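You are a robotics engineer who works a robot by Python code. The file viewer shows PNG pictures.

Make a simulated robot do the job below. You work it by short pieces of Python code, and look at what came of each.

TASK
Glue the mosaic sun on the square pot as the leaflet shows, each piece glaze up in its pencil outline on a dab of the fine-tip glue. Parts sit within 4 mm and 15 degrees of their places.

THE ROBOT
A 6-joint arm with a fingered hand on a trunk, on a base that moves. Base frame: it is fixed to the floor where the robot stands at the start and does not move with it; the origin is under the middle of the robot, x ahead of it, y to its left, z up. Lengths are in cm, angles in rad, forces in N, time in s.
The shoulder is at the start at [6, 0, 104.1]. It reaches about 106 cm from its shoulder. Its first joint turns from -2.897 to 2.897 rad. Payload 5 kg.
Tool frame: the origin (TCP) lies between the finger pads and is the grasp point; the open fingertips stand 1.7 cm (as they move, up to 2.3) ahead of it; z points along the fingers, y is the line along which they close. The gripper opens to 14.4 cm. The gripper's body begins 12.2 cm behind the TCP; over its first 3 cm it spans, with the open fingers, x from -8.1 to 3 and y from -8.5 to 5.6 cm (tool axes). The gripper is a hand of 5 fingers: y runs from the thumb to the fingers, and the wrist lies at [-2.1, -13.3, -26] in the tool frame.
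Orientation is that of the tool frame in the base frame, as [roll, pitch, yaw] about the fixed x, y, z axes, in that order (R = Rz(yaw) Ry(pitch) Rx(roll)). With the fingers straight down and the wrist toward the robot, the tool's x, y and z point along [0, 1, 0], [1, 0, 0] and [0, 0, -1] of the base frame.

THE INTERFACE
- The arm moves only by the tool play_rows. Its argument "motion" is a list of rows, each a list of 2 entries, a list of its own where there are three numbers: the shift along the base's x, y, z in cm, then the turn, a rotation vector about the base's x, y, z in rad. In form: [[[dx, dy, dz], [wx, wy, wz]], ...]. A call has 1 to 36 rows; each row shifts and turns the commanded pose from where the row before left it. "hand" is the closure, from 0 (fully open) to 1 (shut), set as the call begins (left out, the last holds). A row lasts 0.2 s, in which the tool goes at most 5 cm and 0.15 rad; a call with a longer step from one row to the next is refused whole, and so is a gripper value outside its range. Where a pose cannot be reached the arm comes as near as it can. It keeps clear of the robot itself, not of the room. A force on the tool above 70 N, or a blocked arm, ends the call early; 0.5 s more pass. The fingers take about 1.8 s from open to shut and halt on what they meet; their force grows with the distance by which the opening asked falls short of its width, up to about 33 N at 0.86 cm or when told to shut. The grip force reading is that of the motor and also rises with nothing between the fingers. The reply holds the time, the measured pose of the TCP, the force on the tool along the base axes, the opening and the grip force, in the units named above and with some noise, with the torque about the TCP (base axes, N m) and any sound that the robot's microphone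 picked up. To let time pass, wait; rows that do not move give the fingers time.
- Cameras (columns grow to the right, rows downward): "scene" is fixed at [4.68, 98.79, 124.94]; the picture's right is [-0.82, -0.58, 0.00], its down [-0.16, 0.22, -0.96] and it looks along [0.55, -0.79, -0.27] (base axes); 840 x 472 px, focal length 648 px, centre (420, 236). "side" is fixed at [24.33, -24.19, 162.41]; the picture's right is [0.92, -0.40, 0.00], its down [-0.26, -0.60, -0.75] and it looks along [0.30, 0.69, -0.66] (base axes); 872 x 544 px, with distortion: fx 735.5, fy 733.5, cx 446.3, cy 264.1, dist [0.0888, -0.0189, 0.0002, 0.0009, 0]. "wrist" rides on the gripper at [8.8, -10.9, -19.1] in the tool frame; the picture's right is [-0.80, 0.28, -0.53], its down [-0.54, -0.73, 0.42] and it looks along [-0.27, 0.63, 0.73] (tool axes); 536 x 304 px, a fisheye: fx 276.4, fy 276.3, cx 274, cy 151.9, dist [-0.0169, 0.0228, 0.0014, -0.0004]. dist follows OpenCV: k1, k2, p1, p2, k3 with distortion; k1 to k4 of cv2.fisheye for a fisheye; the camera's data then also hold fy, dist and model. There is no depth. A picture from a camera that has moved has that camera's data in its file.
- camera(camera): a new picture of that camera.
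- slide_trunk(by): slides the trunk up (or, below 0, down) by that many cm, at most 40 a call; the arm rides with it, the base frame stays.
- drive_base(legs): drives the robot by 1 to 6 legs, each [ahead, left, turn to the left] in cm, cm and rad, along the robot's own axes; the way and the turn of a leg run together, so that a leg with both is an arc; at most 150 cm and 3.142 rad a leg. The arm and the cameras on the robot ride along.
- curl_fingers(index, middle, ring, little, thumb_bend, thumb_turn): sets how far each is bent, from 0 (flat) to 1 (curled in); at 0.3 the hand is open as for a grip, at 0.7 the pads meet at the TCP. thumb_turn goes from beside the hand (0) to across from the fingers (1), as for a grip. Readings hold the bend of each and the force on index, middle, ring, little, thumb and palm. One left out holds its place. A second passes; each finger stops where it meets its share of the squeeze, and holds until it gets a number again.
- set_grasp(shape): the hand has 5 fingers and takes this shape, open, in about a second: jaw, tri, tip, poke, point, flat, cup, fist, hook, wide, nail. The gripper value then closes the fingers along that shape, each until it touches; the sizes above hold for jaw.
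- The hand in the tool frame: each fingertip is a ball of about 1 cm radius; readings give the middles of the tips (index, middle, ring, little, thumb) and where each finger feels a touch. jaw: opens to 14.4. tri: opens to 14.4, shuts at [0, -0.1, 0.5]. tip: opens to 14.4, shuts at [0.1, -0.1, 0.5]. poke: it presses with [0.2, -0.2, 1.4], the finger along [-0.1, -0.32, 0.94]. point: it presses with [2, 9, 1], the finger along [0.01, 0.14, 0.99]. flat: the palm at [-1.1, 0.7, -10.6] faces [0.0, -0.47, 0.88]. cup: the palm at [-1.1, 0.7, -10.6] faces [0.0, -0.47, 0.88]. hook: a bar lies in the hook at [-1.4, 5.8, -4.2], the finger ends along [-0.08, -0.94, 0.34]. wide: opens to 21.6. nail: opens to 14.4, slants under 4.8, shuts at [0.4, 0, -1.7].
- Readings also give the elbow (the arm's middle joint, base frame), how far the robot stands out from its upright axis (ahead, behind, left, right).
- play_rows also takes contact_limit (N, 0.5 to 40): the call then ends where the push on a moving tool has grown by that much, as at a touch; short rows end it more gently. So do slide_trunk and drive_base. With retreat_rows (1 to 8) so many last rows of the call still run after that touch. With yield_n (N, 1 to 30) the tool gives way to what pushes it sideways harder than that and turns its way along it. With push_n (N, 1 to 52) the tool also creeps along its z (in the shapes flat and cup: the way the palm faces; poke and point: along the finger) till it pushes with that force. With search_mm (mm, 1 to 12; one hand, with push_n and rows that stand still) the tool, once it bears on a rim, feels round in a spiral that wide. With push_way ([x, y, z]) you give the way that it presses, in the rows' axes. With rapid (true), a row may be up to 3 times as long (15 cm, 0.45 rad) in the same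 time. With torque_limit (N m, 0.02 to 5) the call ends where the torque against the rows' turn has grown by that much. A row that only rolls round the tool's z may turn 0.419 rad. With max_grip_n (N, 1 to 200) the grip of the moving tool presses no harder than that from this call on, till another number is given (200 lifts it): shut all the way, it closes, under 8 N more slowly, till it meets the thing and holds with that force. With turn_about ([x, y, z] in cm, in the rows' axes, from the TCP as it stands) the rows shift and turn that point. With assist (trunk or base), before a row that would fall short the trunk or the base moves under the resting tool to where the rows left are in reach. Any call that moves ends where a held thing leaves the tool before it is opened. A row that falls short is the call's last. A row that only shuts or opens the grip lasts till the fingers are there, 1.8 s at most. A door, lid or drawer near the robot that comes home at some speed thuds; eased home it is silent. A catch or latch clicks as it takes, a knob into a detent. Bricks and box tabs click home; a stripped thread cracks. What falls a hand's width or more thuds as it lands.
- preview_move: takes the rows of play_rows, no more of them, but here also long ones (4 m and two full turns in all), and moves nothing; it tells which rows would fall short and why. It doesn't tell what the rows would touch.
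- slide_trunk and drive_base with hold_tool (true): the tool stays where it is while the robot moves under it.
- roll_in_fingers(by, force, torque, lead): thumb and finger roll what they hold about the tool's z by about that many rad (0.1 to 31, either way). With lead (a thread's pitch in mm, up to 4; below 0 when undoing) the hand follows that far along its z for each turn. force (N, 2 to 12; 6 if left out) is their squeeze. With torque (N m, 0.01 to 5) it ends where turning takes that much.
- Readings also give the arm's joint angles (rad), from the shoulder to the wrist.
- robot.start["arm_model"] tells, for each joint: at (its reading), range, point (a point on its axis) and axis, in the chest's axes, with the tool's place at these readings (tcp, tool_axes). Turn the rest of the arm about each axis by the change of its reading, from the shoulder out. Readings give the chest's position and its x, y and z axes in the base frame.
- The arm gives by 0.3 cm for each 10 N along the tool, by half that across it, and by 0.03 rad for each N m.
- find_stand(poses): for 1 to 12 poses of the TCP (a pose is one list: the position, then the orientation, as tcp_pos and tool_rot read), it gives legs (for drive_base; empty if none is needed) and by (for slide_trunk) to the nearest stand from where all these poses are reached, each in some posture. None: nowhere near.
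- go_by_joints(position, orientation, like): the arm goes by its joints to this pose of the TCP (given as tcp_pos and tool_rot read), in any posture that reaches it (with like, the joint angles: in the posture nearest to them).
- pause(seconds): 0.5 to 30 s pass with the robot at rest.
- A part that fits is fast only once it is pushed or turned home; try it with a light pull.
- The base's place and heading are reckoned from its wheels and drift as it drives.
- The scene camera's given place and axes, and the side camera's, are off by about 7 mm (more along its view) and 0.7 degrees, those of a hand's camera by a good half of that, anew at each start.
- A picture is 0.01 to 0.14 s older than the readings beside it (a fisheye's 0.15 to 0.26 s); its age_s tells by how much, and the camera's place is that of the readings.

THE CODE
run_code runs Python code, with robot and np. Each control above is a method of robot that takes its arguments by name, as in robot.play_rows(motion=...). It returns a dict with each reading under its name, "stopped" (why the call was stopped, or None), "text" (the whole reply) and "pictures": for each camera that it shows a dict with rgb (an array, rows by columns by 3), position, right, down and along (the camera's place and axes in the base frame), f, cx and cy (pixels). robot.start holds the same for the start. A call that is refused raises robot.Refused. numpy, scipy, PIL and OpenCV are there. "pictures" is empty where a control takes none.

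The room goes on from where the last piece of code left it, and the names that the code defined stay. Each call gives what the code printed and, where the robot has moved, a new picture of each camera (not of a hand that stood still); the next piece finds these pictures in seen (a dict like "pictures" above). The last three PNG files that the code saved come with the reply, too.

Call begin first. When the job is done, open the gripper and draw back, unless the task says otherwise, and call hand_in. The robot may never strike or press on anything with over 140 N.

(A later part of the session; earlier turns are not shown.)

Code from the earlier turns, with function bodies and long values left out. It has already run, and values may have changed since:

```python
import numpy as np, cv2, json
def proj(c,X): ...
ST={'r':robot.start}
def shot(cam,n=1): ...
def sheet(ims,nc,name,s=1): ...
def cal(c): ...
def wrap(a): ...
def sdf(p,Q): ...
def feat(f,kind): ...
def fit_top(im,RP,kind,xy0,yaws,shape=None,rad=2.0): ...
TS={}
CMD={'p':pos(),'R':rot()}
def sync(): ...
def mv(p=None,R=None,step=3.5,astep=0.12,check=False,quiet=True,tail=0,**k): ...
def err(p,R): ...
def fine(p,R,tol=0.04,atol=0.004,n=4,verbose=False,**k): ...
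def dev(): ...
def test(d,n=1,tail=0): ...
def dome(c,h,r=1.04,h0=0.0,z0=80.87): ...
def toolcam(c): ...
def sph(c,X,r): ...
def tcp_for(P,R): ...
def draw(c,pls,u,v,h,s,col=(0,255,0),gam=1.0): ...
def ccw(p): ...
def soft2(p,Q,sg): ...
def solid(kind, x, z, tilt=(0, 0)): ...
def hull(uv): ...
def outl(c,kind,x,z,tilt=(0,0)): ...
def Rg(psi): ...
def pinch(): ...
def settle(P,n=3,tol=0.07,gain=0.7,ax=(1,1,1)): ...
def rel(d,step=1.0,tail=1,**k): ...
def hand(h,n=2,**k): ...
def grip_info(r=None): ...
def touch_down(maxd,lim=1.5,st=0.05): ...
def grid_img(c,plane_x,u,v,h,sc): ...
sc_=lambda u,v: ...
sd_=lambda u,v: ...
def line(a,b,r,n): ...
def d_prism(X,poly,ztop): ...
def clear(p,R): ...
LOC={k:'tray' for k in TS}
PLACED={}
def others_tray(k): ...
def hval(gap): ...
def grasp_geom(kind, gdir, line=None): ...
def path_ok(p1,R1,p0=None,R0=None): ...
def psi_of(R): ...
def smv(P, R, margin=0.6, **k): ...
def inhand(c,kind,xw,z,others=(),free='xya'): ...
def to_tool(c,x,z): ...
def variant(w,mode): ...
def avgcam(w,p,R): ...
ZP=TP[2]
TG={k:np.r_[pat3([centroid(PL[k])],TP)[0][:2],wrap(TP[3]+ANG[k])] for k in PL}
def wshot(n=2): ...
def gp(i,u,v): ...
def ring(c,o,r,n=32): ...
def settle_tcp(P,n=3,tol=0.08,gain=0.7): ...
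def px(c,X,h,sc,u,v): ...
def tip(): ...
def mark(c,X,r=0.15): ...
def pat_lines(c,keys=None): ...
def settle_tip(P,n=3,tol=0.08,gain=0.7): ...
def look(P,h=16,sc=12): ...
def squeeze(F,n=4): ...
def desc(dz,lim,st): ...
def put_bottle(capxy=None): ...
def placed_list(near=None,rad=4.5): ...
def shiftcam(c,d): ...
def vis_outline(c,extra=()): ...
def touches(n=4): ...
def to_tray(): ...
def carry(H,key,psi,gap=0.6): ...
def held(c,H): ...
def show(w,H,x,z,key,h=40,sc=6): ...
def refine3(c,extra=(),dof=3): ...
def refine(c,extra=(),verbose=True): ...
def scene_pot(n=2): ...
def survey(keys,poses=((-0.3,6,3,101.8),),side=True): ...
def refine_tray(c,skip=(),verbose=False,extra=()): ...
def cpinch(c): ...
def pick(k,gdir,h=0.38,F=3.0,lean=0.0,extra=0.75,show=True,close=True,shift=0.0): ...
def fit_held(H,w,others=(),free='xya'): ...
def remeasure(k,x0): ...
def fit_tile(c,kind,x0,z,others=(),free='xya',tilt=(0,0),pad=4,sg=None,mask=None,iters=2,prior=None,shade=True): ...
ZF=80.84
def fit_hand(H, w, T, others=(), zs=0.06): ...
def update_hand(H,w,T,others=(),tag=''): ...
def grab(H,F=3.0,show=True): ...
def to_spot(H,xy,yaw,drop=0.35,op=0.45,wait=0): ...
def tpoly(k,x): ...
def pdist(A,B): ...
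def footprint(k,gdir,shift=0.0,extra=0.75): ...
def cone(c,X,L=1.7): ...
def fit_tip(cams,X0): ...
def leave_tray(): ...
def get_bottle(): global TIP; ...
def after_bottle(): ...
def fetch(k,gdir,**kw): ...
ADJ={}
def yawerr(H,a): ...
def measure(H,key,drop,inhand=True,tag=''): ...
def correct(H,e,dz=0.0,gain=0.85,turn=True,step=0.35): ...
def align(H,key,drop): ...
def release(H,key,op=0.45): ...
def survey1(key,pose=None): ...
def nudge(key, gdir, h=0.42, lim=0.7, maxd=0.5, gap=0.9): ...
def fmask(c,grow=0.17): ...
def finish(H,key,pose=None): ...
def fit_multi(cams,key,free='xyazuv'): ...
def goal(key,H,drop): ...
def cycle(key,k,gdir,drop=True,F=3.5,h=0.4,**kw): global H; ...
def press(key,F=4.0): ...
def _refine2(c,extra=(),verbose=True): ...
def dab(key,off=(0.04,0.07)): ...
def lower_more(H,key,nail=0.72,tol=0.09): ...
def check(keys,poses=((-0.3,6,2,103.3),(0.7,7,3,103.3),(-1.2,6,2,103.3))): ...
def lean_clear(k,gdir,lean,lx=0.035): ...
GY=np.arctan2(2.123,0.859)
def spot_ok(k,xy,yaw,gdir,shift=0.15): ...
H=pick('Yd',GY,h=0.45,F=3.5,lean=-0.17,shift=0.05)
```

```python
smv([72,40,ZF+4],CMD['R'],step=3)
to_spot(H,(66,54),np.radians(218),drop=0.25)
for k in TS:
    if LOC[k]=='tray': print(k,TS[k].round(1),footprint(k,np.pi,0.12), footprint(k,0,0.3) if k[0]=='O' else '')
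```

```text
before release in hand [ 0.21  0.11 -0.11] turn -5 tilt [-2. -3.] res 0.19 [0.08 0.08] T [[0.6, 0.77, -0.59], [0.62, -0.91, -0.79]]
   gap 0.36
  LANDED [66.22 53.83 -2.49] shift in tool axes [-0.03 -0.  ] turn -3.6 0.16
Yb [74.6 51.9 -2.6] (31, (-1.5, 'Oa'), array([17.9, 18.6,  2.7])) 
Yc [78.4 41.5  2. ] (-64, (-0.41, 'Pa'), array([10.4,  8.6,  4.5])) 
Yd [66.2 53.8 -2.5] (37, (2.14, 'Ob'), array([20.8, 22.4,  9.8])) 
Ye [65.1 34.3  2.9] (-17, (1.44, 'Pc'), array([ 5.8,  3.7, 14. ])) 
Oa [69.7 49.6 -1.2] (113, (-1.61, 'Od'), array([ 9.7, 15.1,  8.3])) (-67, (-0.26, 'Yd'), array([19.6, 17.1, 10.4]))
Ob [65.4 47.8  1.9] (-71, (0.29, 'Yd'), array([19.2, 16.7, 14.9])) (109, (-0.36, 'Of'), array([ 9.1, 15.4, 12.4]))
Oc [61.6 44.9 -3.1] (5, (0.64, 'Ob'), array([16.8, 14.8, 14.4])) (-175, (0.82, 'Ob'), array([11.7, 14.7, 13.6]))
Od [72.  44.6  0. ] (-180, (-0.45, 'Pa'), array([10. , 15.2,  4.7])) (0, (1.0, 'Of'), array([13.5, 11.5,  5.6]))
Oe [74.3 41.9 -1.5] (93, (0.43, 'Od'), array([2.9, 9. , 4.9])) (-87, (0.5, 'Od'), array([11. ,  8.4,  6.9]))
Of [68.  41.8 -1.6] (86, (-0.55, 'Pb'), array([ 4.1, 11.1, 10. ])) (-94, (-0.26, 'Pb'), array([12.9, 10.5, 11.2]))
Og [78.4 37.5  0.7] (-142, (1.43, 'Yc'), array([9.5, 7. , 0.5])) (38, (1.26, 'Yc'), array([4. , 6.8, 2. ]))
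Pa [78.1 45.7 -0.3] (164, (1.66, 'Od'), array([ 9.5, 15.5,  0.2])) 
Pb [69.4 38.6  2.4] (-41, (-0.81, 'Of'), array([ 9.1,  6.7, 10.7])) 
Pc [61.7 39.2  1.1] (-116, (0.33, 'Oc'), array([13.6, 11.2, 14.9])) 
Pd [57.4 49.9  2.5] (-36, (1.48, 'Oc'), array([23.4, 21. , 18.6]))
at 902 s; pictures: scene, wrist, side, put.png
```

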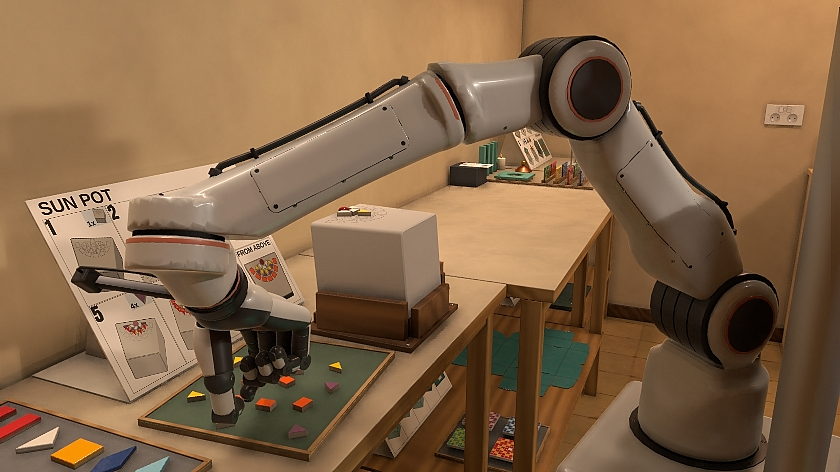

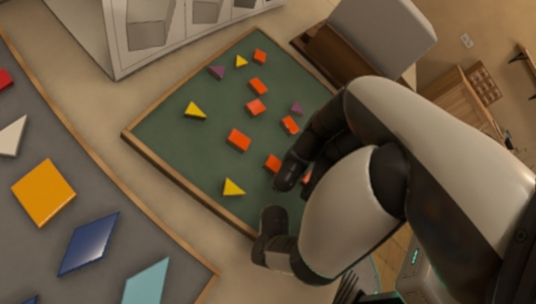

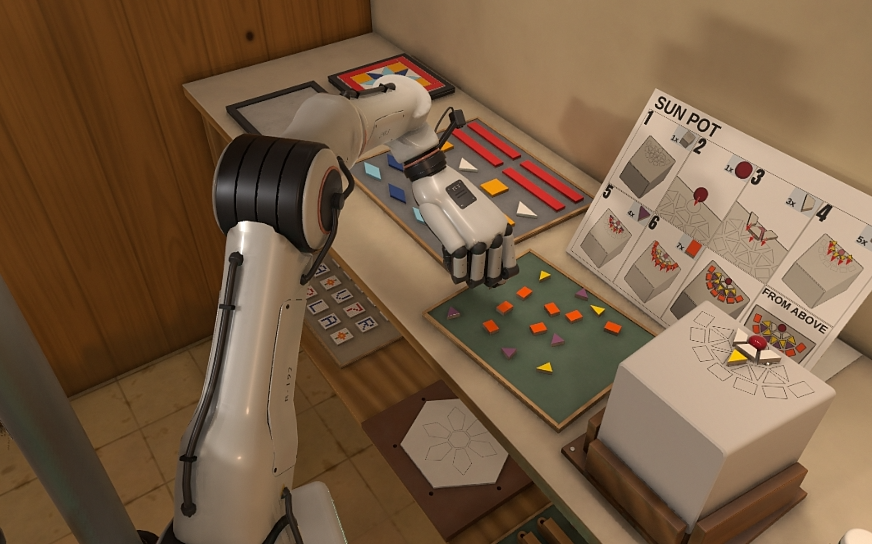

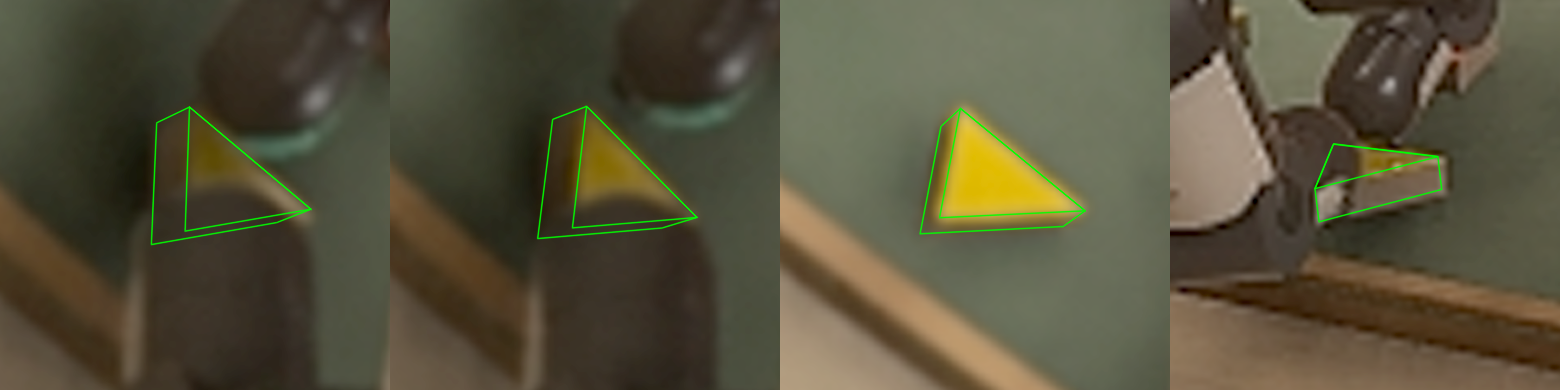

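```python
cycle('Y1','Ye',np.pi,True,F=3.5,h=0.45,shift=0.15)
```

```text
footprint (-17, (1.41, 'Pc'), array([ 5.8,  3.7, 14. ]))
tip [0.21 0.26 8.64] [2.3, 4.8, 0.1, 0.0, 6.4, 0.1] 2.83 t 919.3
dab Y1 tip at [ 0.01 -0.11 -0.06] [-0.03, -0.43, -0.63] t 930.5
cap err [ 0.007 -0.039]
  in to 90.13 [1.6, 0.4, -0.5] [0.0, -0.06, -0.02] True
  open 5.24 [0.0, 0.0, 0.0, 0.0, 0.1, 0.1]
Ye psi -17 hover fit [0.1  0.07 0.  ] 0.15 w 2.2
  low fit 2 [0.13 0.02 0.01] 0.15 off [ 0.04  0.05 -0.03] h 0.42 ff [0.1, 0.0, 0.0, 0.0, 0.0, 0.0]
 t 957.1 pinch [64.94 34.59 81.24] w 1.3 ff 4.4 3.7 tips [0.4, 1.7, -1.52] [0.29, -1.97, -1.8] touch [[-0.06, 0.9, -0.8], [0.29, -1.12, -0.68]] F [0.17, 0.03, 0.6] None
  closed fit [ 0.04  0.1  -0.03] 0.13 tool [ 0.25  0.16 -0.18] turn in grip -2
  lifted in hand [ 0.5   0.14 -0.1 ] turn -6 tilt [-4. -0.] res 0.14 [0.19 0.06] T [[0.48, 1.06, -0.64], [0.71, -1.19, -0.7]]
place psi -18
  high in hand [ 0.53  0.17 -0.11] turn -10 tilt [-3. -7.] res 0.16 [0.06 0.05] T [[0.52, 0.99, -0.59], [0.72, -1.22, -0.66]]
  high err [0.04 0.38] 3.6 gap 2.04 nail 2.46 ref [-0.07  0.04  0.06] F 0.08 2.9 2.7 t 965.1
  mid in hand [ 0.47  0.16 -0.08] turn -8 tilt [ 1. -1.] res 0.15 [0.08 0.04] T [[0.63, 0.99, -0.6], [0.71, -1.19, -0.7]]
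  mid err [-0.12  0.1 ] -1.3 gap 0.78 nail 1.22 ref [ 0.03 -0.    0.03] F -0.01 2.6 3.5 t 966.9
  low in hand [ 0.44  0.15 -0.08] turn -8 tilt [ 3. -1.] res 0.15 [0.07 0.06] T [[0.62, 0.99, -0.62], [0.7, -1.22, -0.72]]
  low err [-0.1  0.1] -1.5 gap 0.3 nail 0.75 ref [ 0.04 -0.04 -0.01] F -0.18 3.1 2.9 t 968.4
  low err [-0.    0.01] -1.5 gap 0.39 nail 0.84 ref [ 0.01 -0.    0.07] F 0.8 3.0 2.9 t 968.9
at 969 s; pictures: scene, wrist, side, pick.png, align.png
```

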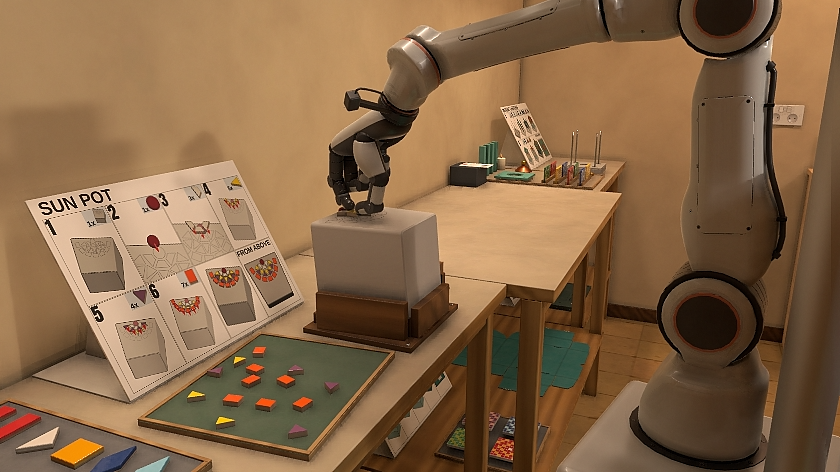

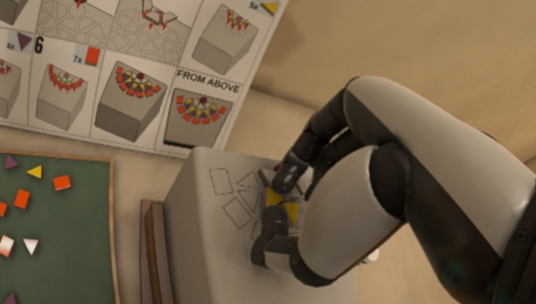

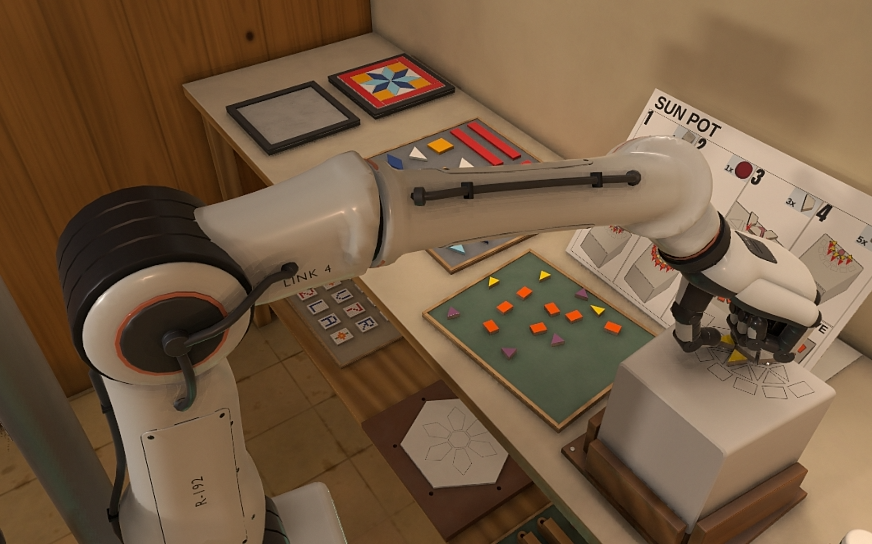

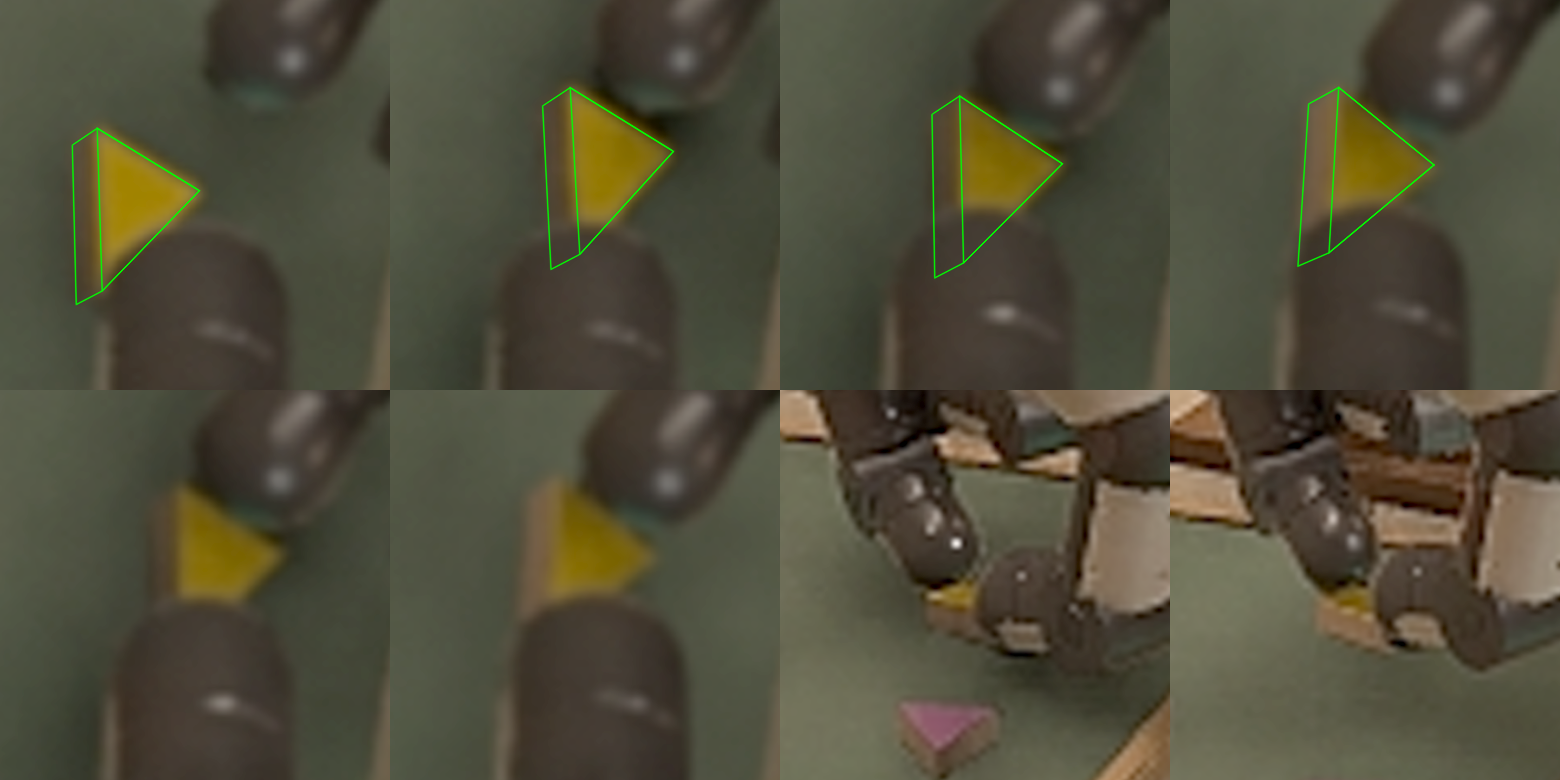

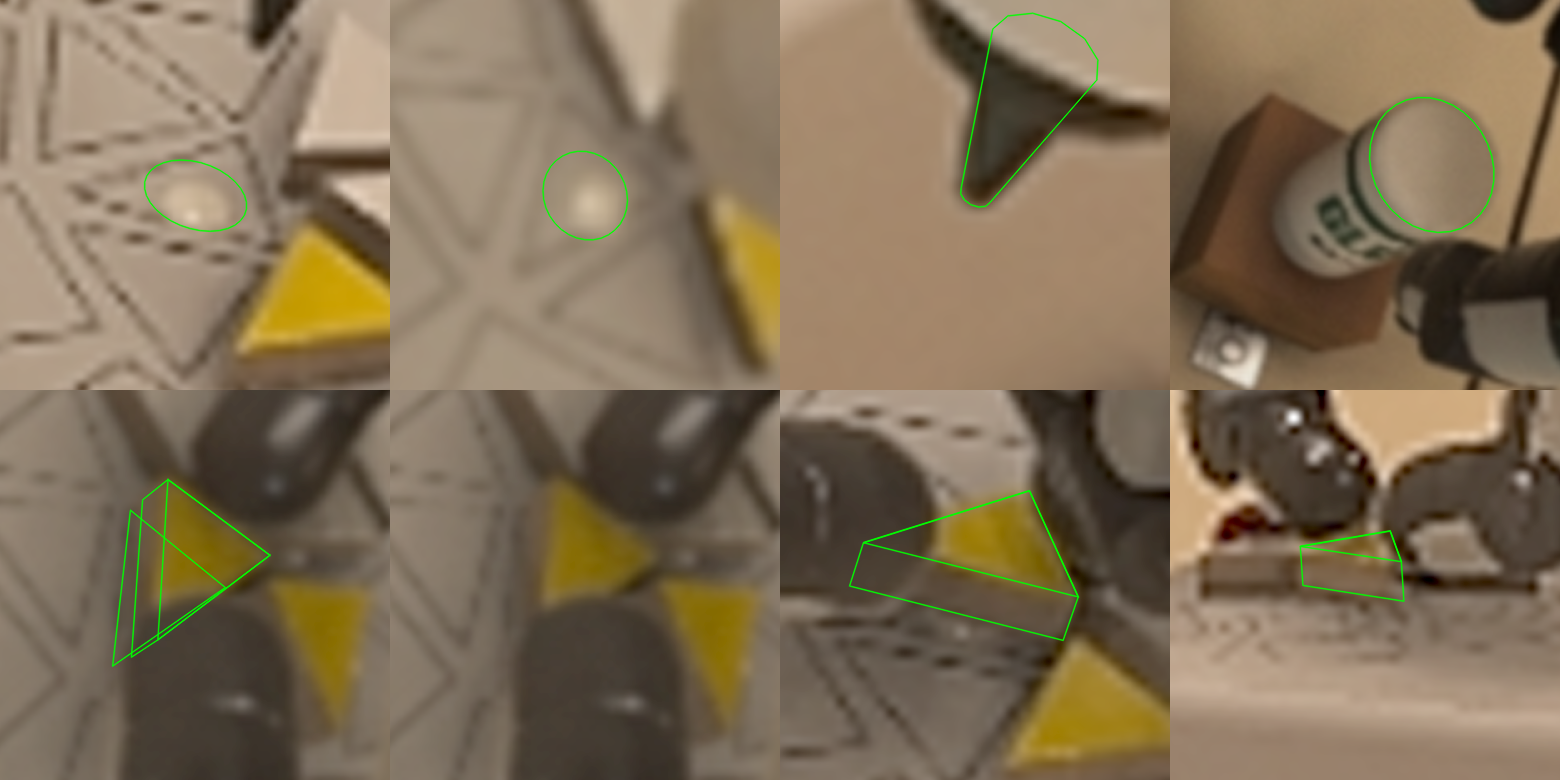

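```python
lower_more(H,'Y1',nail=0.75);finish(H,'Y1')
```

```text
last err [-0.  0.] -1.5 gap 0.38 nail 0.83 ref [0.   0.   0.06] F -0.2 3.1 2.9 t 969.4
  last err [ 0.08 -0.09] -1.5 gap 0.36 nail 0.81 ref [-0.14  0.08  0.05] F 1.3 4.0 3.2 t 970.0
  last err [-0.06 -0.07] -1.5 gap 0.26 nail 0.71 ref [ 0.    0.06 -0.05] F 0.4 4.0 3.1 t 970.5
released Y1 t 971.9 dab age 41 ff 1.9 0.0
SET Y1 off [0.1  0.23] |0.26| turn -2.5 tilt [ 0. -7.] res 0.23
  pressed [3.9, 0.1, 0.0, 0.0, 0.0, 0.0] Fz 3.95 at [0.17 0.05 0.72] t 980.8
SET Y1 off [0.11 0.25] |0.27| turn -2.1 tilt [ 0. -9.] res 0.25
at 983 s; pictures: scene, wrist, side, set.png
```

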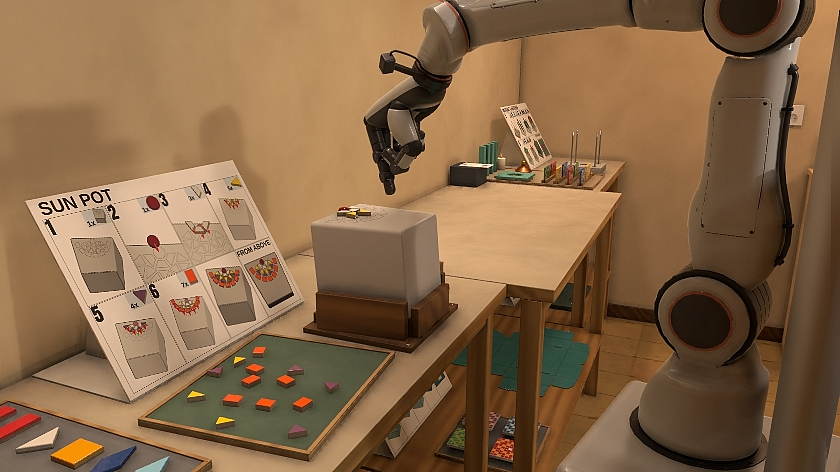

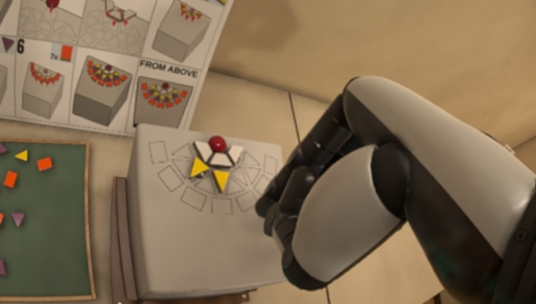

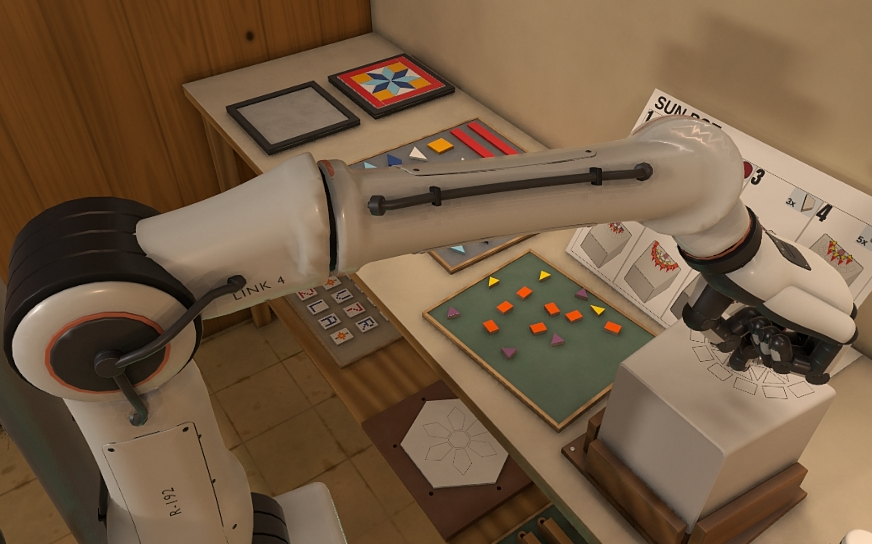

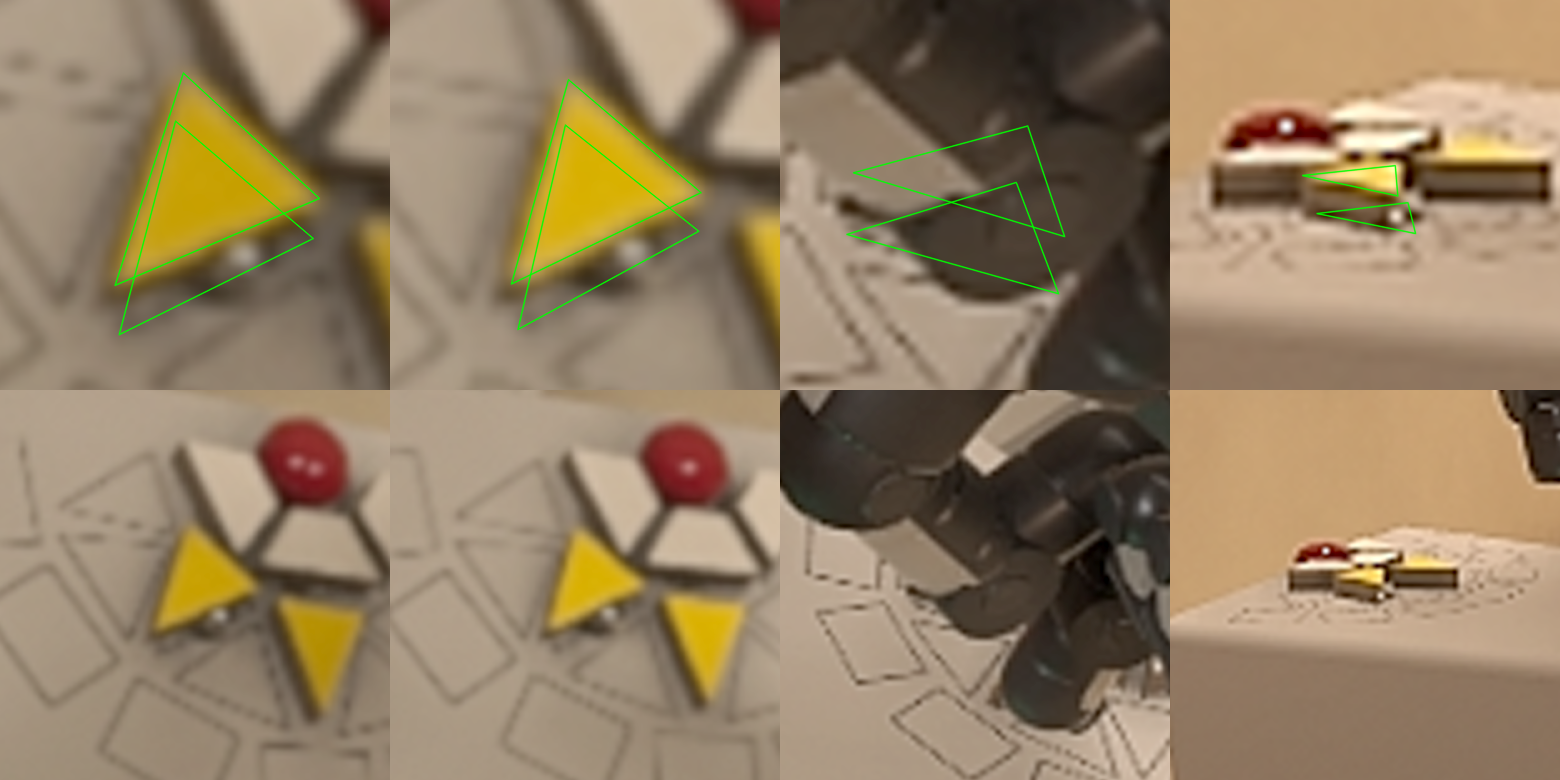

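```python
s=cal(shot('side',2));c=scene_pot(4);w=refine(wshot(3),verbose=False)
print(fit_multi([w,c],'Y1'))
X=np.r_[TG['Y1'][:2],ZP+0.4]
f=np.r_[PLACED['Y1'],ZP]
sheet([draw(c,[],*proj(c,X)[0],20,16,gam=0.9),draw(c,outl(c,'Y',f,ZP),*proj(c,X)[0],20,16,gam=0.9)],2,'b.png')
```

```text
Y1 off [0.04 0.23] turn -2.4 z 0.08 tilt [2.2 0.7]
[76.759 16.896  2.679 99.01   0.038  0.012]
at 983 s; pictures: b.png
```

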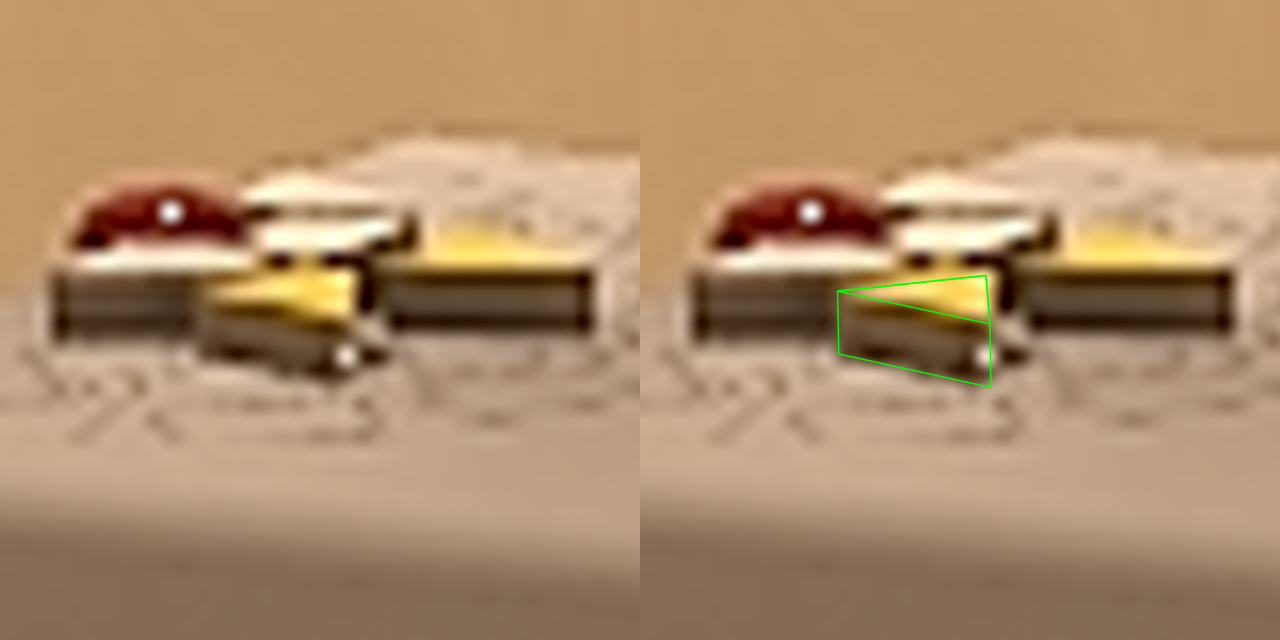

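```python
w=H['last'][0];x=H['last'][1];z=H['last'][2];wr=refine(H['wrel'],verbose=False)
f=np.r_[76.76,16.896,2.679]
sheet([draw(w,outl(w,'Y',x,z),272,197,19.5,13,gam=0.7),draw(w,[],272,197,19.5,13,gam=0.7),draw(wr,outl(wr,'Y',f,ZP+0.05),272,197,19.5,13,gam=0.7)],3,'b.png')
```

```text
at 983 s; pictures: b.png
```

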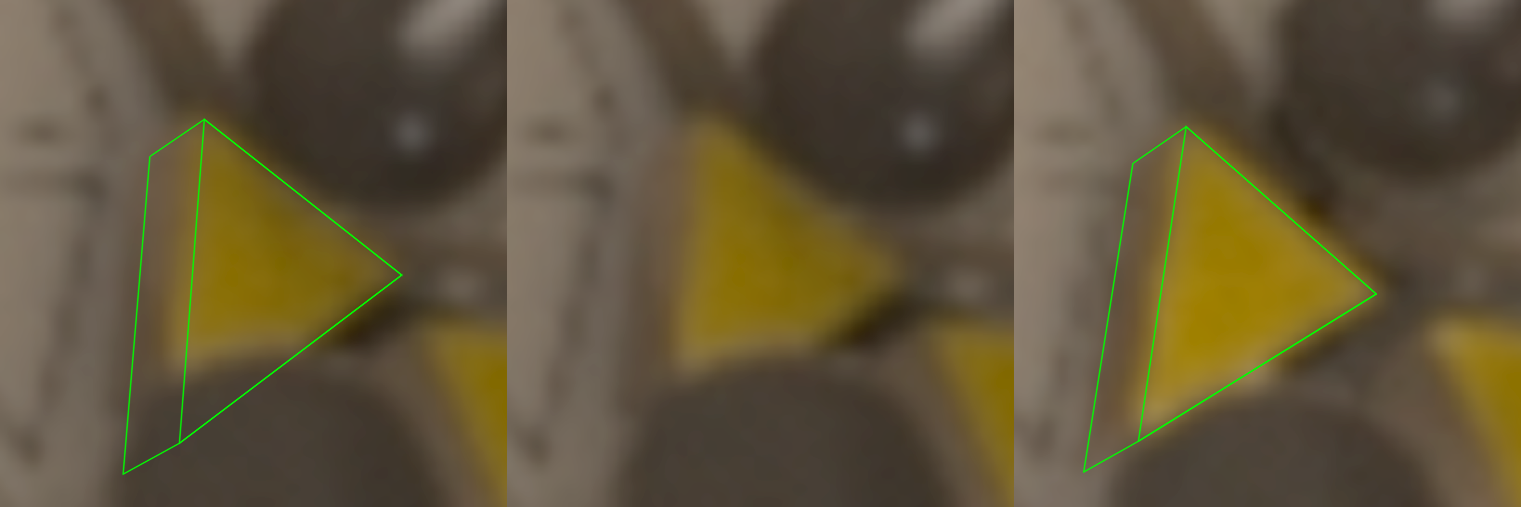

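```python
PLACED['Y1']=np.r_[TG['Y1'][:2]+[0.07,0.23],2.679]
BIAS=np.array([0.10,-0.07,0])
def gaps(key,d=(0,0,0)):
    A=tpoly(key,TG[key]+np.array(d));o={}
    for j in TG:
        if j==key: continue
        x=PLACED[j] if j in PLACED else TG[j]+ADJ.get(j,0)
        g=pdist(A,tpoly(j,x))
        if g<0.7: o[j+('' if j in PLACED else '?')]=round(float(g),2)
    return o
def best_adj(key,want=0.33,k=0.25,mx=0.17):
    def f(d):
        g=gaps(key,(d[0],d[1],0));return sum((1.0 if j[-1]!='?' else 0.5)*max(0,want-v)**2 for j,v in g.items())+k*(d@d)
    G=[np.array([a,b]) for a in np.arange(-0.16,0.161,0.02) for b in np.arange(-0.16,0.161,0.02) if np.hypot(a,b)<=mx]
    d=min(G,key=f);return np.r_[d,0].round(2)
for k in TG:
    if k not in PLACED:
        d=best_adj(k);print(k,gaps(k),'->',d,gaps(k,d))
```

```text
Y0 {'W0': 0.42, 'Y1': 0.12, 'P0?': 0.3, 'O0?': 0.55} -> [ 0.16 -0.    0.  ] {'W0': 0.34, 'Y1': 0.28, 'P0?': 0.46, 'O0?': 0.62}
Y3 {'W1': 0.45, 'W2': 0.46, 'Y2': 0.35, 'Y4?': 0.23, 'P2?': 0.3, 'P3?': 0.3, 'O4?': 0.61} -> [0.02 0.06 0.  ] {'W1': 0.39, 'W2': 0.4, 'Y2': 0.35, 'Y4?': 0.28, 'P2?': 0.3, 'P3?': 0.35, 'O4?': 0.66}
Y4 {'W2': 0.54, 'Y3?': 0.23, 'P3?': 0.3, 'O6?': 0.55} -> [0.06 0.02 0.  ] {'W2': 0.51, 'Y3?': 0.3, 'P3?': 0.36, 'O6?': 0.57}
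P0 {'Y0?': 0.3, 'Y1': 0.1, 'O0?': 0.43, 'O1?': 0.41, 'O2?': 0.54} -> [-0.02  0.16  0.  ] {'Y0?': 0.3, 'Y1': 0.26, 'O0?': 0.28, 'O1?': 0.3, 'O2?': 0.58}
P1 {'Y1': 0.47, 'Y2': 0.24, 'O2?': 0.35, 'O3?': 0.36} -> [-0.02  0.06  0.  ] {'Y1': 0.44, 'Y2': 0.3, 'O2?': 0.32, 'O3?': 0.35}
P2 {'Y2': 0.31, 'Y3?': 0.3, 'O3?': 0.36, 'O4?': 0.35} -> [-0.02 -0.02  0.  ] {'Y2': 0.33, 'Y3?': 0.31, 'O3?': 0.34, 'O4?': 0.32}
P3 {'Y3?': 0.3, 'Y4?': 0.3, 'O4?': 0.54, 'O5?': 0.41, 'O6?': 0.43} -> [-0.   -0.02  0.  ] {'Y3?': 0.32, 'Y4?': 0.31, 'O4?': 0.53, 'O5?': 0.39, 'O6?': 0.41}
O0 {'Y0?': 0.55, 'P0?': 0.43, 'O1?': 0.47} -> [-0. -0.  0.] {'Y0?': 0.55, 'P0?': 0.43, 'O1?': 0.47}
O1 {'Y1': 0.61, 'P0?': 0.41, 'O0?': 0.47, 'O2?': 0.47} -> [-0. -0.  0.] {'Y1': 0.61, 'P0?': 0.41, 'O0?': 0.47, 'O2?': 0.47}
O2 {'Y1': 0.64, 'P0?': 0.54, 'P1?': 0.35, 'O1?': 0.47, 'O3?': 0.47} -> [-0. -0.  0.] {'Y1': 0.64, 'P0?': 0.54, 'P1?': 0.35, 'O1?': 0.47, 'O3?': 0.47}
O3 {'Y2': 0.46, 'P1?': 0.36, 'P2?': 0.36, 'O2?': 0.47, 'O4?': 0.47} -> [-0. -0.  0.] {'Y2': 0.46, 'P1?': 0.36, 'P2?': 0.36, 'O2?': 0.47, 'O4?': 0.47}
O4 {'Y3?': 0.61, 'P2?': 0.35, 'P3?': 0.54, 'O3?': 0.47, 'O5?': 0.47} -> [-0. -0.  0.] {'Y3?': 0.61, 'P2?': 0.35, 'P3?': 0.54, 'O3?': 0.47, 'O5?': 0.47}
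O5 {'P3?': 0.41, 'O4?': 0.47, 'O6?': 0.47} -> [-0. -0.  0.] {'P3?': 0.41, 'O4?': 0.47, 'O6?': 0.47}
O6 {'Y4?': 0.55, 'P3?': 0.43, 'O5?': 0.47} -> [-0. -0.  0.] {'Y4?': 0.55, 'P3?': 0.43, 'O5?': 0.47}
at 983 s; pictures: none, as the robot has not moved
```

```python
ADJ['Y3']=np.array([0.0,0.03,0])
cycle('Y3','Yd',np.pi,True,F=3.5,h=0.45,shift=0.22)
```

```text
footprint (37, (2.24, 'Ob'), array([20.9, 22.5,  9.8]))
tip [-0.06  0.11  8.56] [3.1, 2.6, 0.0, 0.1, 5.3, 0.0] 2.87 t 996.7
dab Y3 tip at [-0.1  -0.06 -0.14] [-0.39, 0.22, -0.26] t 1005.4
cap err [-0.12 -0.06]
  in to 90.11 [0.6, 0.3, 0.1] [0.03, -0.01, 0.01] True
  open 5.25 [0.0, 0.1, 0.1, 0.0, 0.1, 0.0]
Yd psi 37 hover fit [-0.01 -0.   -0.02] 0.15 w 2.08
  low fit 2 [-0.    0.05  0.01] 0.16 off [-0.03 -0.08 -0.03] h 0.42 ff [0.0, 0.0, 0.0, 0.2, 0.0, 0.0]
 t 1034.1 pinch [65.93 53.91 81.23] w 1.28 ff 3.7 3.5 tips [0.38, 1.55, -1.48] [0.27, -2.05, -1.73] touch [[-0.11, 0.97, -0.68], [0.22, -1.18, -0.74]] F [0.23, -0.07, 0.3] None
  closed fit [-0.01 -0.   -0.06] 0.13 tool [ 0.06  0.16 -0.11] turn in grip -4
  lifted in hand [ 0.11  0.14 -0.11] turn -4 tilt [3. 4.] res 0.14 [0.07 0.05] T [[0.09, 0.92, -0.64], [0.3, -1.2, -0.71]]
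place psi 52
  high in hand [ 0.18  0.17 -0.09] turn -6 tilt [ 2. -2.] res 0.12 [0.08 0.05] T [[0.21, 0.99, -0.61], [0.29, -1.23, -0.69]]
  high err [-0.11  0.22] 1.7 gap 1.89 nail 2.33 ref [0.05 0.   0.01] F 0.37 3.8 3.5 t 1043.7
  mid in hand [ 0.15  0.2  -0.08] turn -7 tilt [ 4. -2.] res 0.11 [0.07 0.03] T [[0.12, 1.01, -0.59], [0.32, -1.19, -0.67]]
  mid err [-0.14 -0.01] 2.7 gap 0.9 nail 1.35 ref [-0.04 -0.1  -0.02] F -0.51 3.4 3.1 t 1045.3
  mid2 err [-0.09 -0.  ] 0.3 gap 0.91 nail 1.36 ref [ 0.09 -0.06  0.08] F 0.8 3.3 3.2 t 1046.0
  low in hand [ 0.14  0.21 -0.07] turn -6 tilt [ 4. -1.] res 0.13 [0.07 0.04] T [[0.12, 1.01, -0.62], [0.34, -1.22, -0.67]]
  low err [ 0.06 -0.02] -0.7 gap 0.44 nail 0.91 ref [-0.    0.01  0.08] F 0.38 3.5 3.1 t 1047.6
  low err [ 0.01 -0.02] -0.6 gap 0.44 nail 0.91 ref [-0.12 -0.05  0.04] F -0.7 3.4 3.2 t 1048.2
  low err [-0.01  0.07] -0.6 gap 0.33 nail 0.79 ref [-0.06 -0.21 -0.05] F 0.4 4.5 3.5 t 1048.7
at 1049 s; pictures: scene, wrist, side, pick.png, align.png
```

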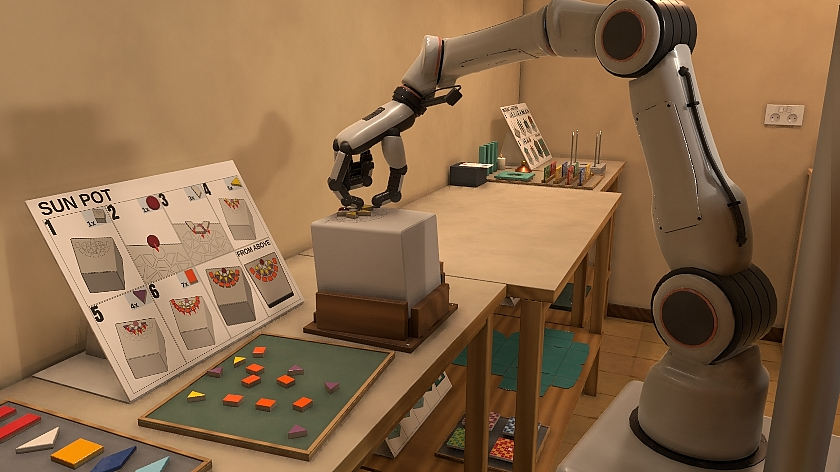

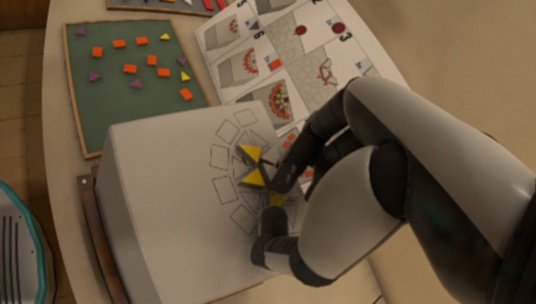

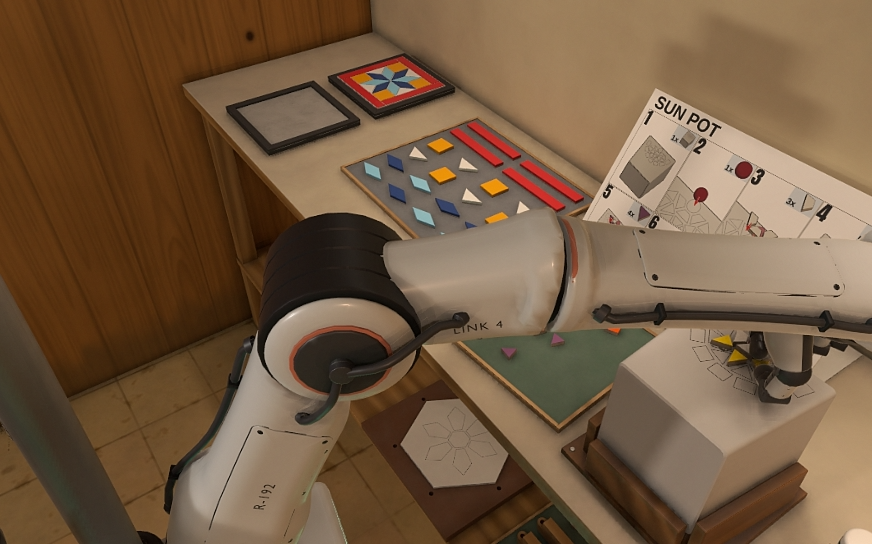

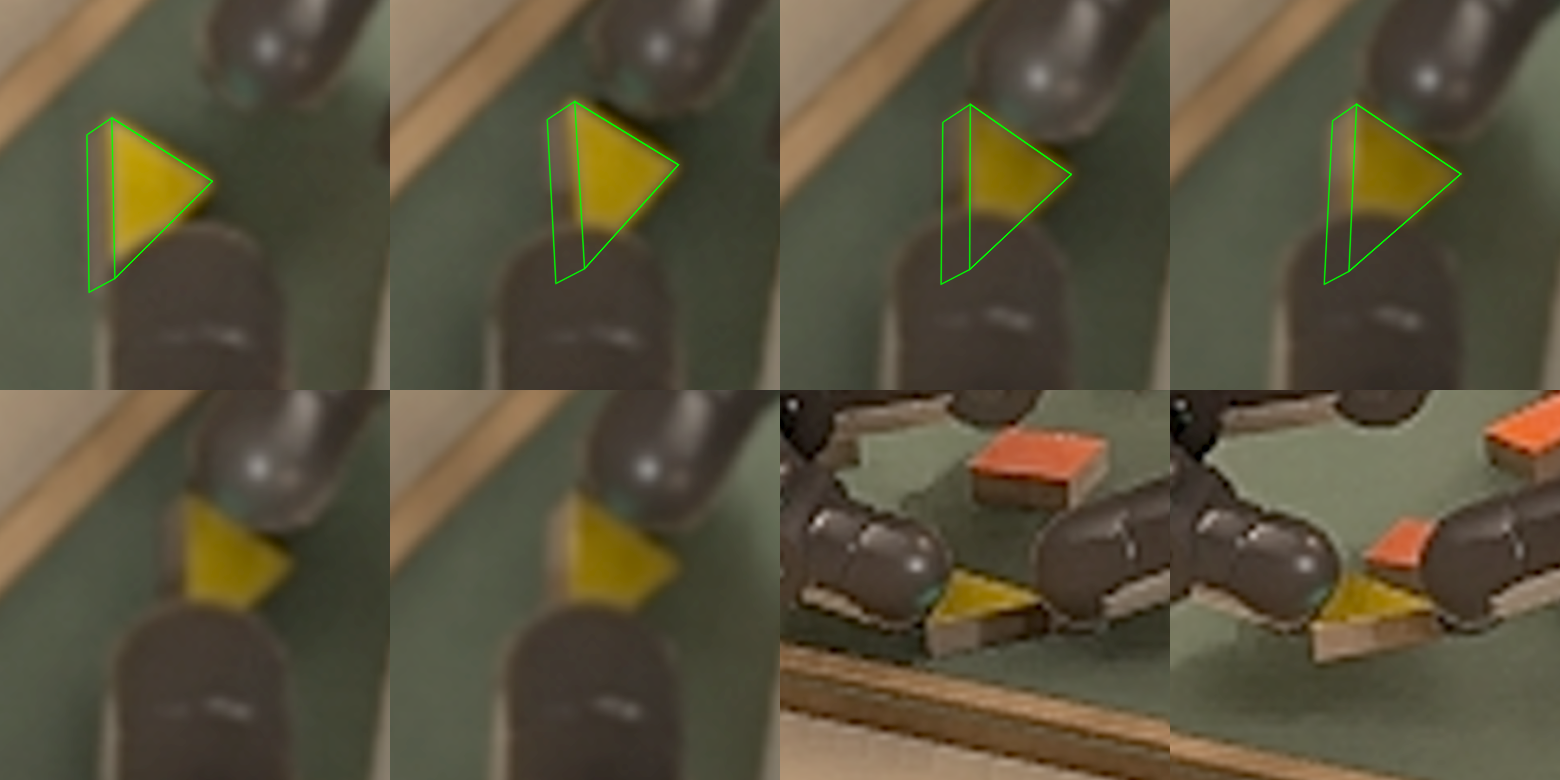

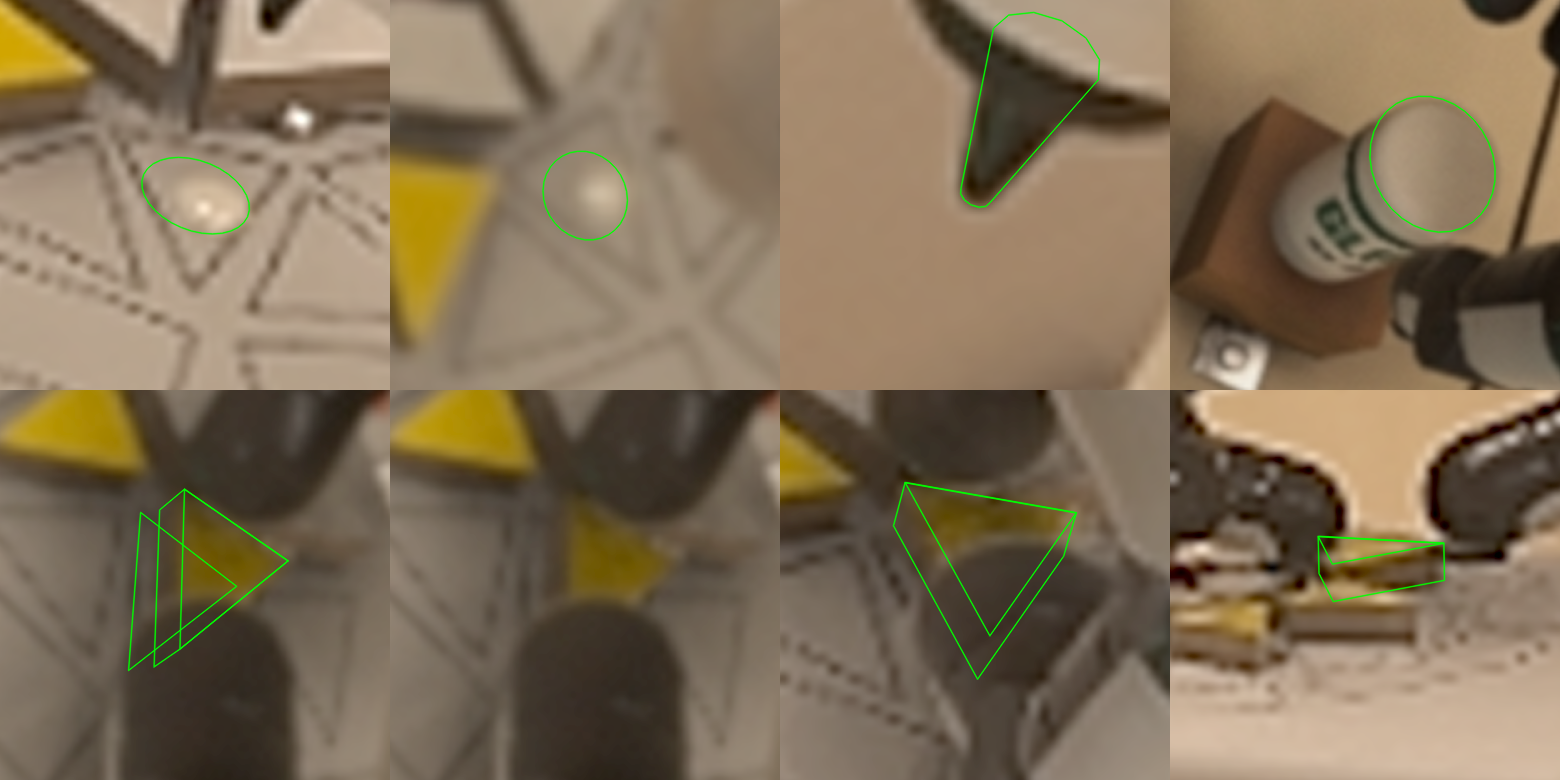

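```python
BIAS=np.array([0.04,-0.05,0])
def trim(H,key,tol=0.07,nail=0.8,n=3):
    w,x,z=H['last'];e=goal(key,H,True)-x
    for i in range(n):
        dz=ZP+nail-cpinch(w)[2];r=ST['r']
        if abs(r['finger forces'][0]-r['finger forces'][4])>0.9: dz=max(dz,0.03)
        if np.abs(e[:2]).max()<tol and dz>-0.06: break
        correct(H,e,0.7*dz,gain=0.6,turn=False);w,x,z,e=measure(H,key,True,False,'last')
    H['last']=(w,x,z);H['pred']=x[:2]-TG[key][:2];H['Rrel']=CMD['R'];print('  pred',H['pred'].round(2))
LOG=[]
def log(H,key):
    d=PLACED[key][:2]-TG[key][:2]-H['pred'];s=H['Rrel'].inv().apply([d[0],d[1],0])[:2];LOG.append((key,H['t'].round(2).tolist(),s.round(2).tolist()));print('  release shift in tool axes',LOG[-1])
trim(H,'Y3');finish(H,'Y3');log(H,'Y3')
```

```text
last err [-0.05  0.  ] -0.6 gap 0.33 nail 0.79 ref [-0.08 -0.13 -0.04] F 0.4 4.7 3.5 t 1049.2
  pred [0.11 0.04]
released Y3 t 1050.6 dab age 45 ff 1.4 0.0
SET Y3 off [0.1 0. ] |0.10| turn 2.2 tilt [-2.  1.] res 0.2
  pressed [5.2, 0.0, 0.0, 0.0, 0.0, 0.0] Fz 5.57 at [0.12 0.25 0.7 ] t 1062.2
SET Y3 off [ 0.1  -0.04] |0.11| turn 1.7 tilt [-8.  1.] res 0.28
  release shift in tool axes ('Y3', [0.14, 0.21, -0.08], [-0.03, -0.05])
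at 1064 s; pictures: scene, wrist, side, set.png
```

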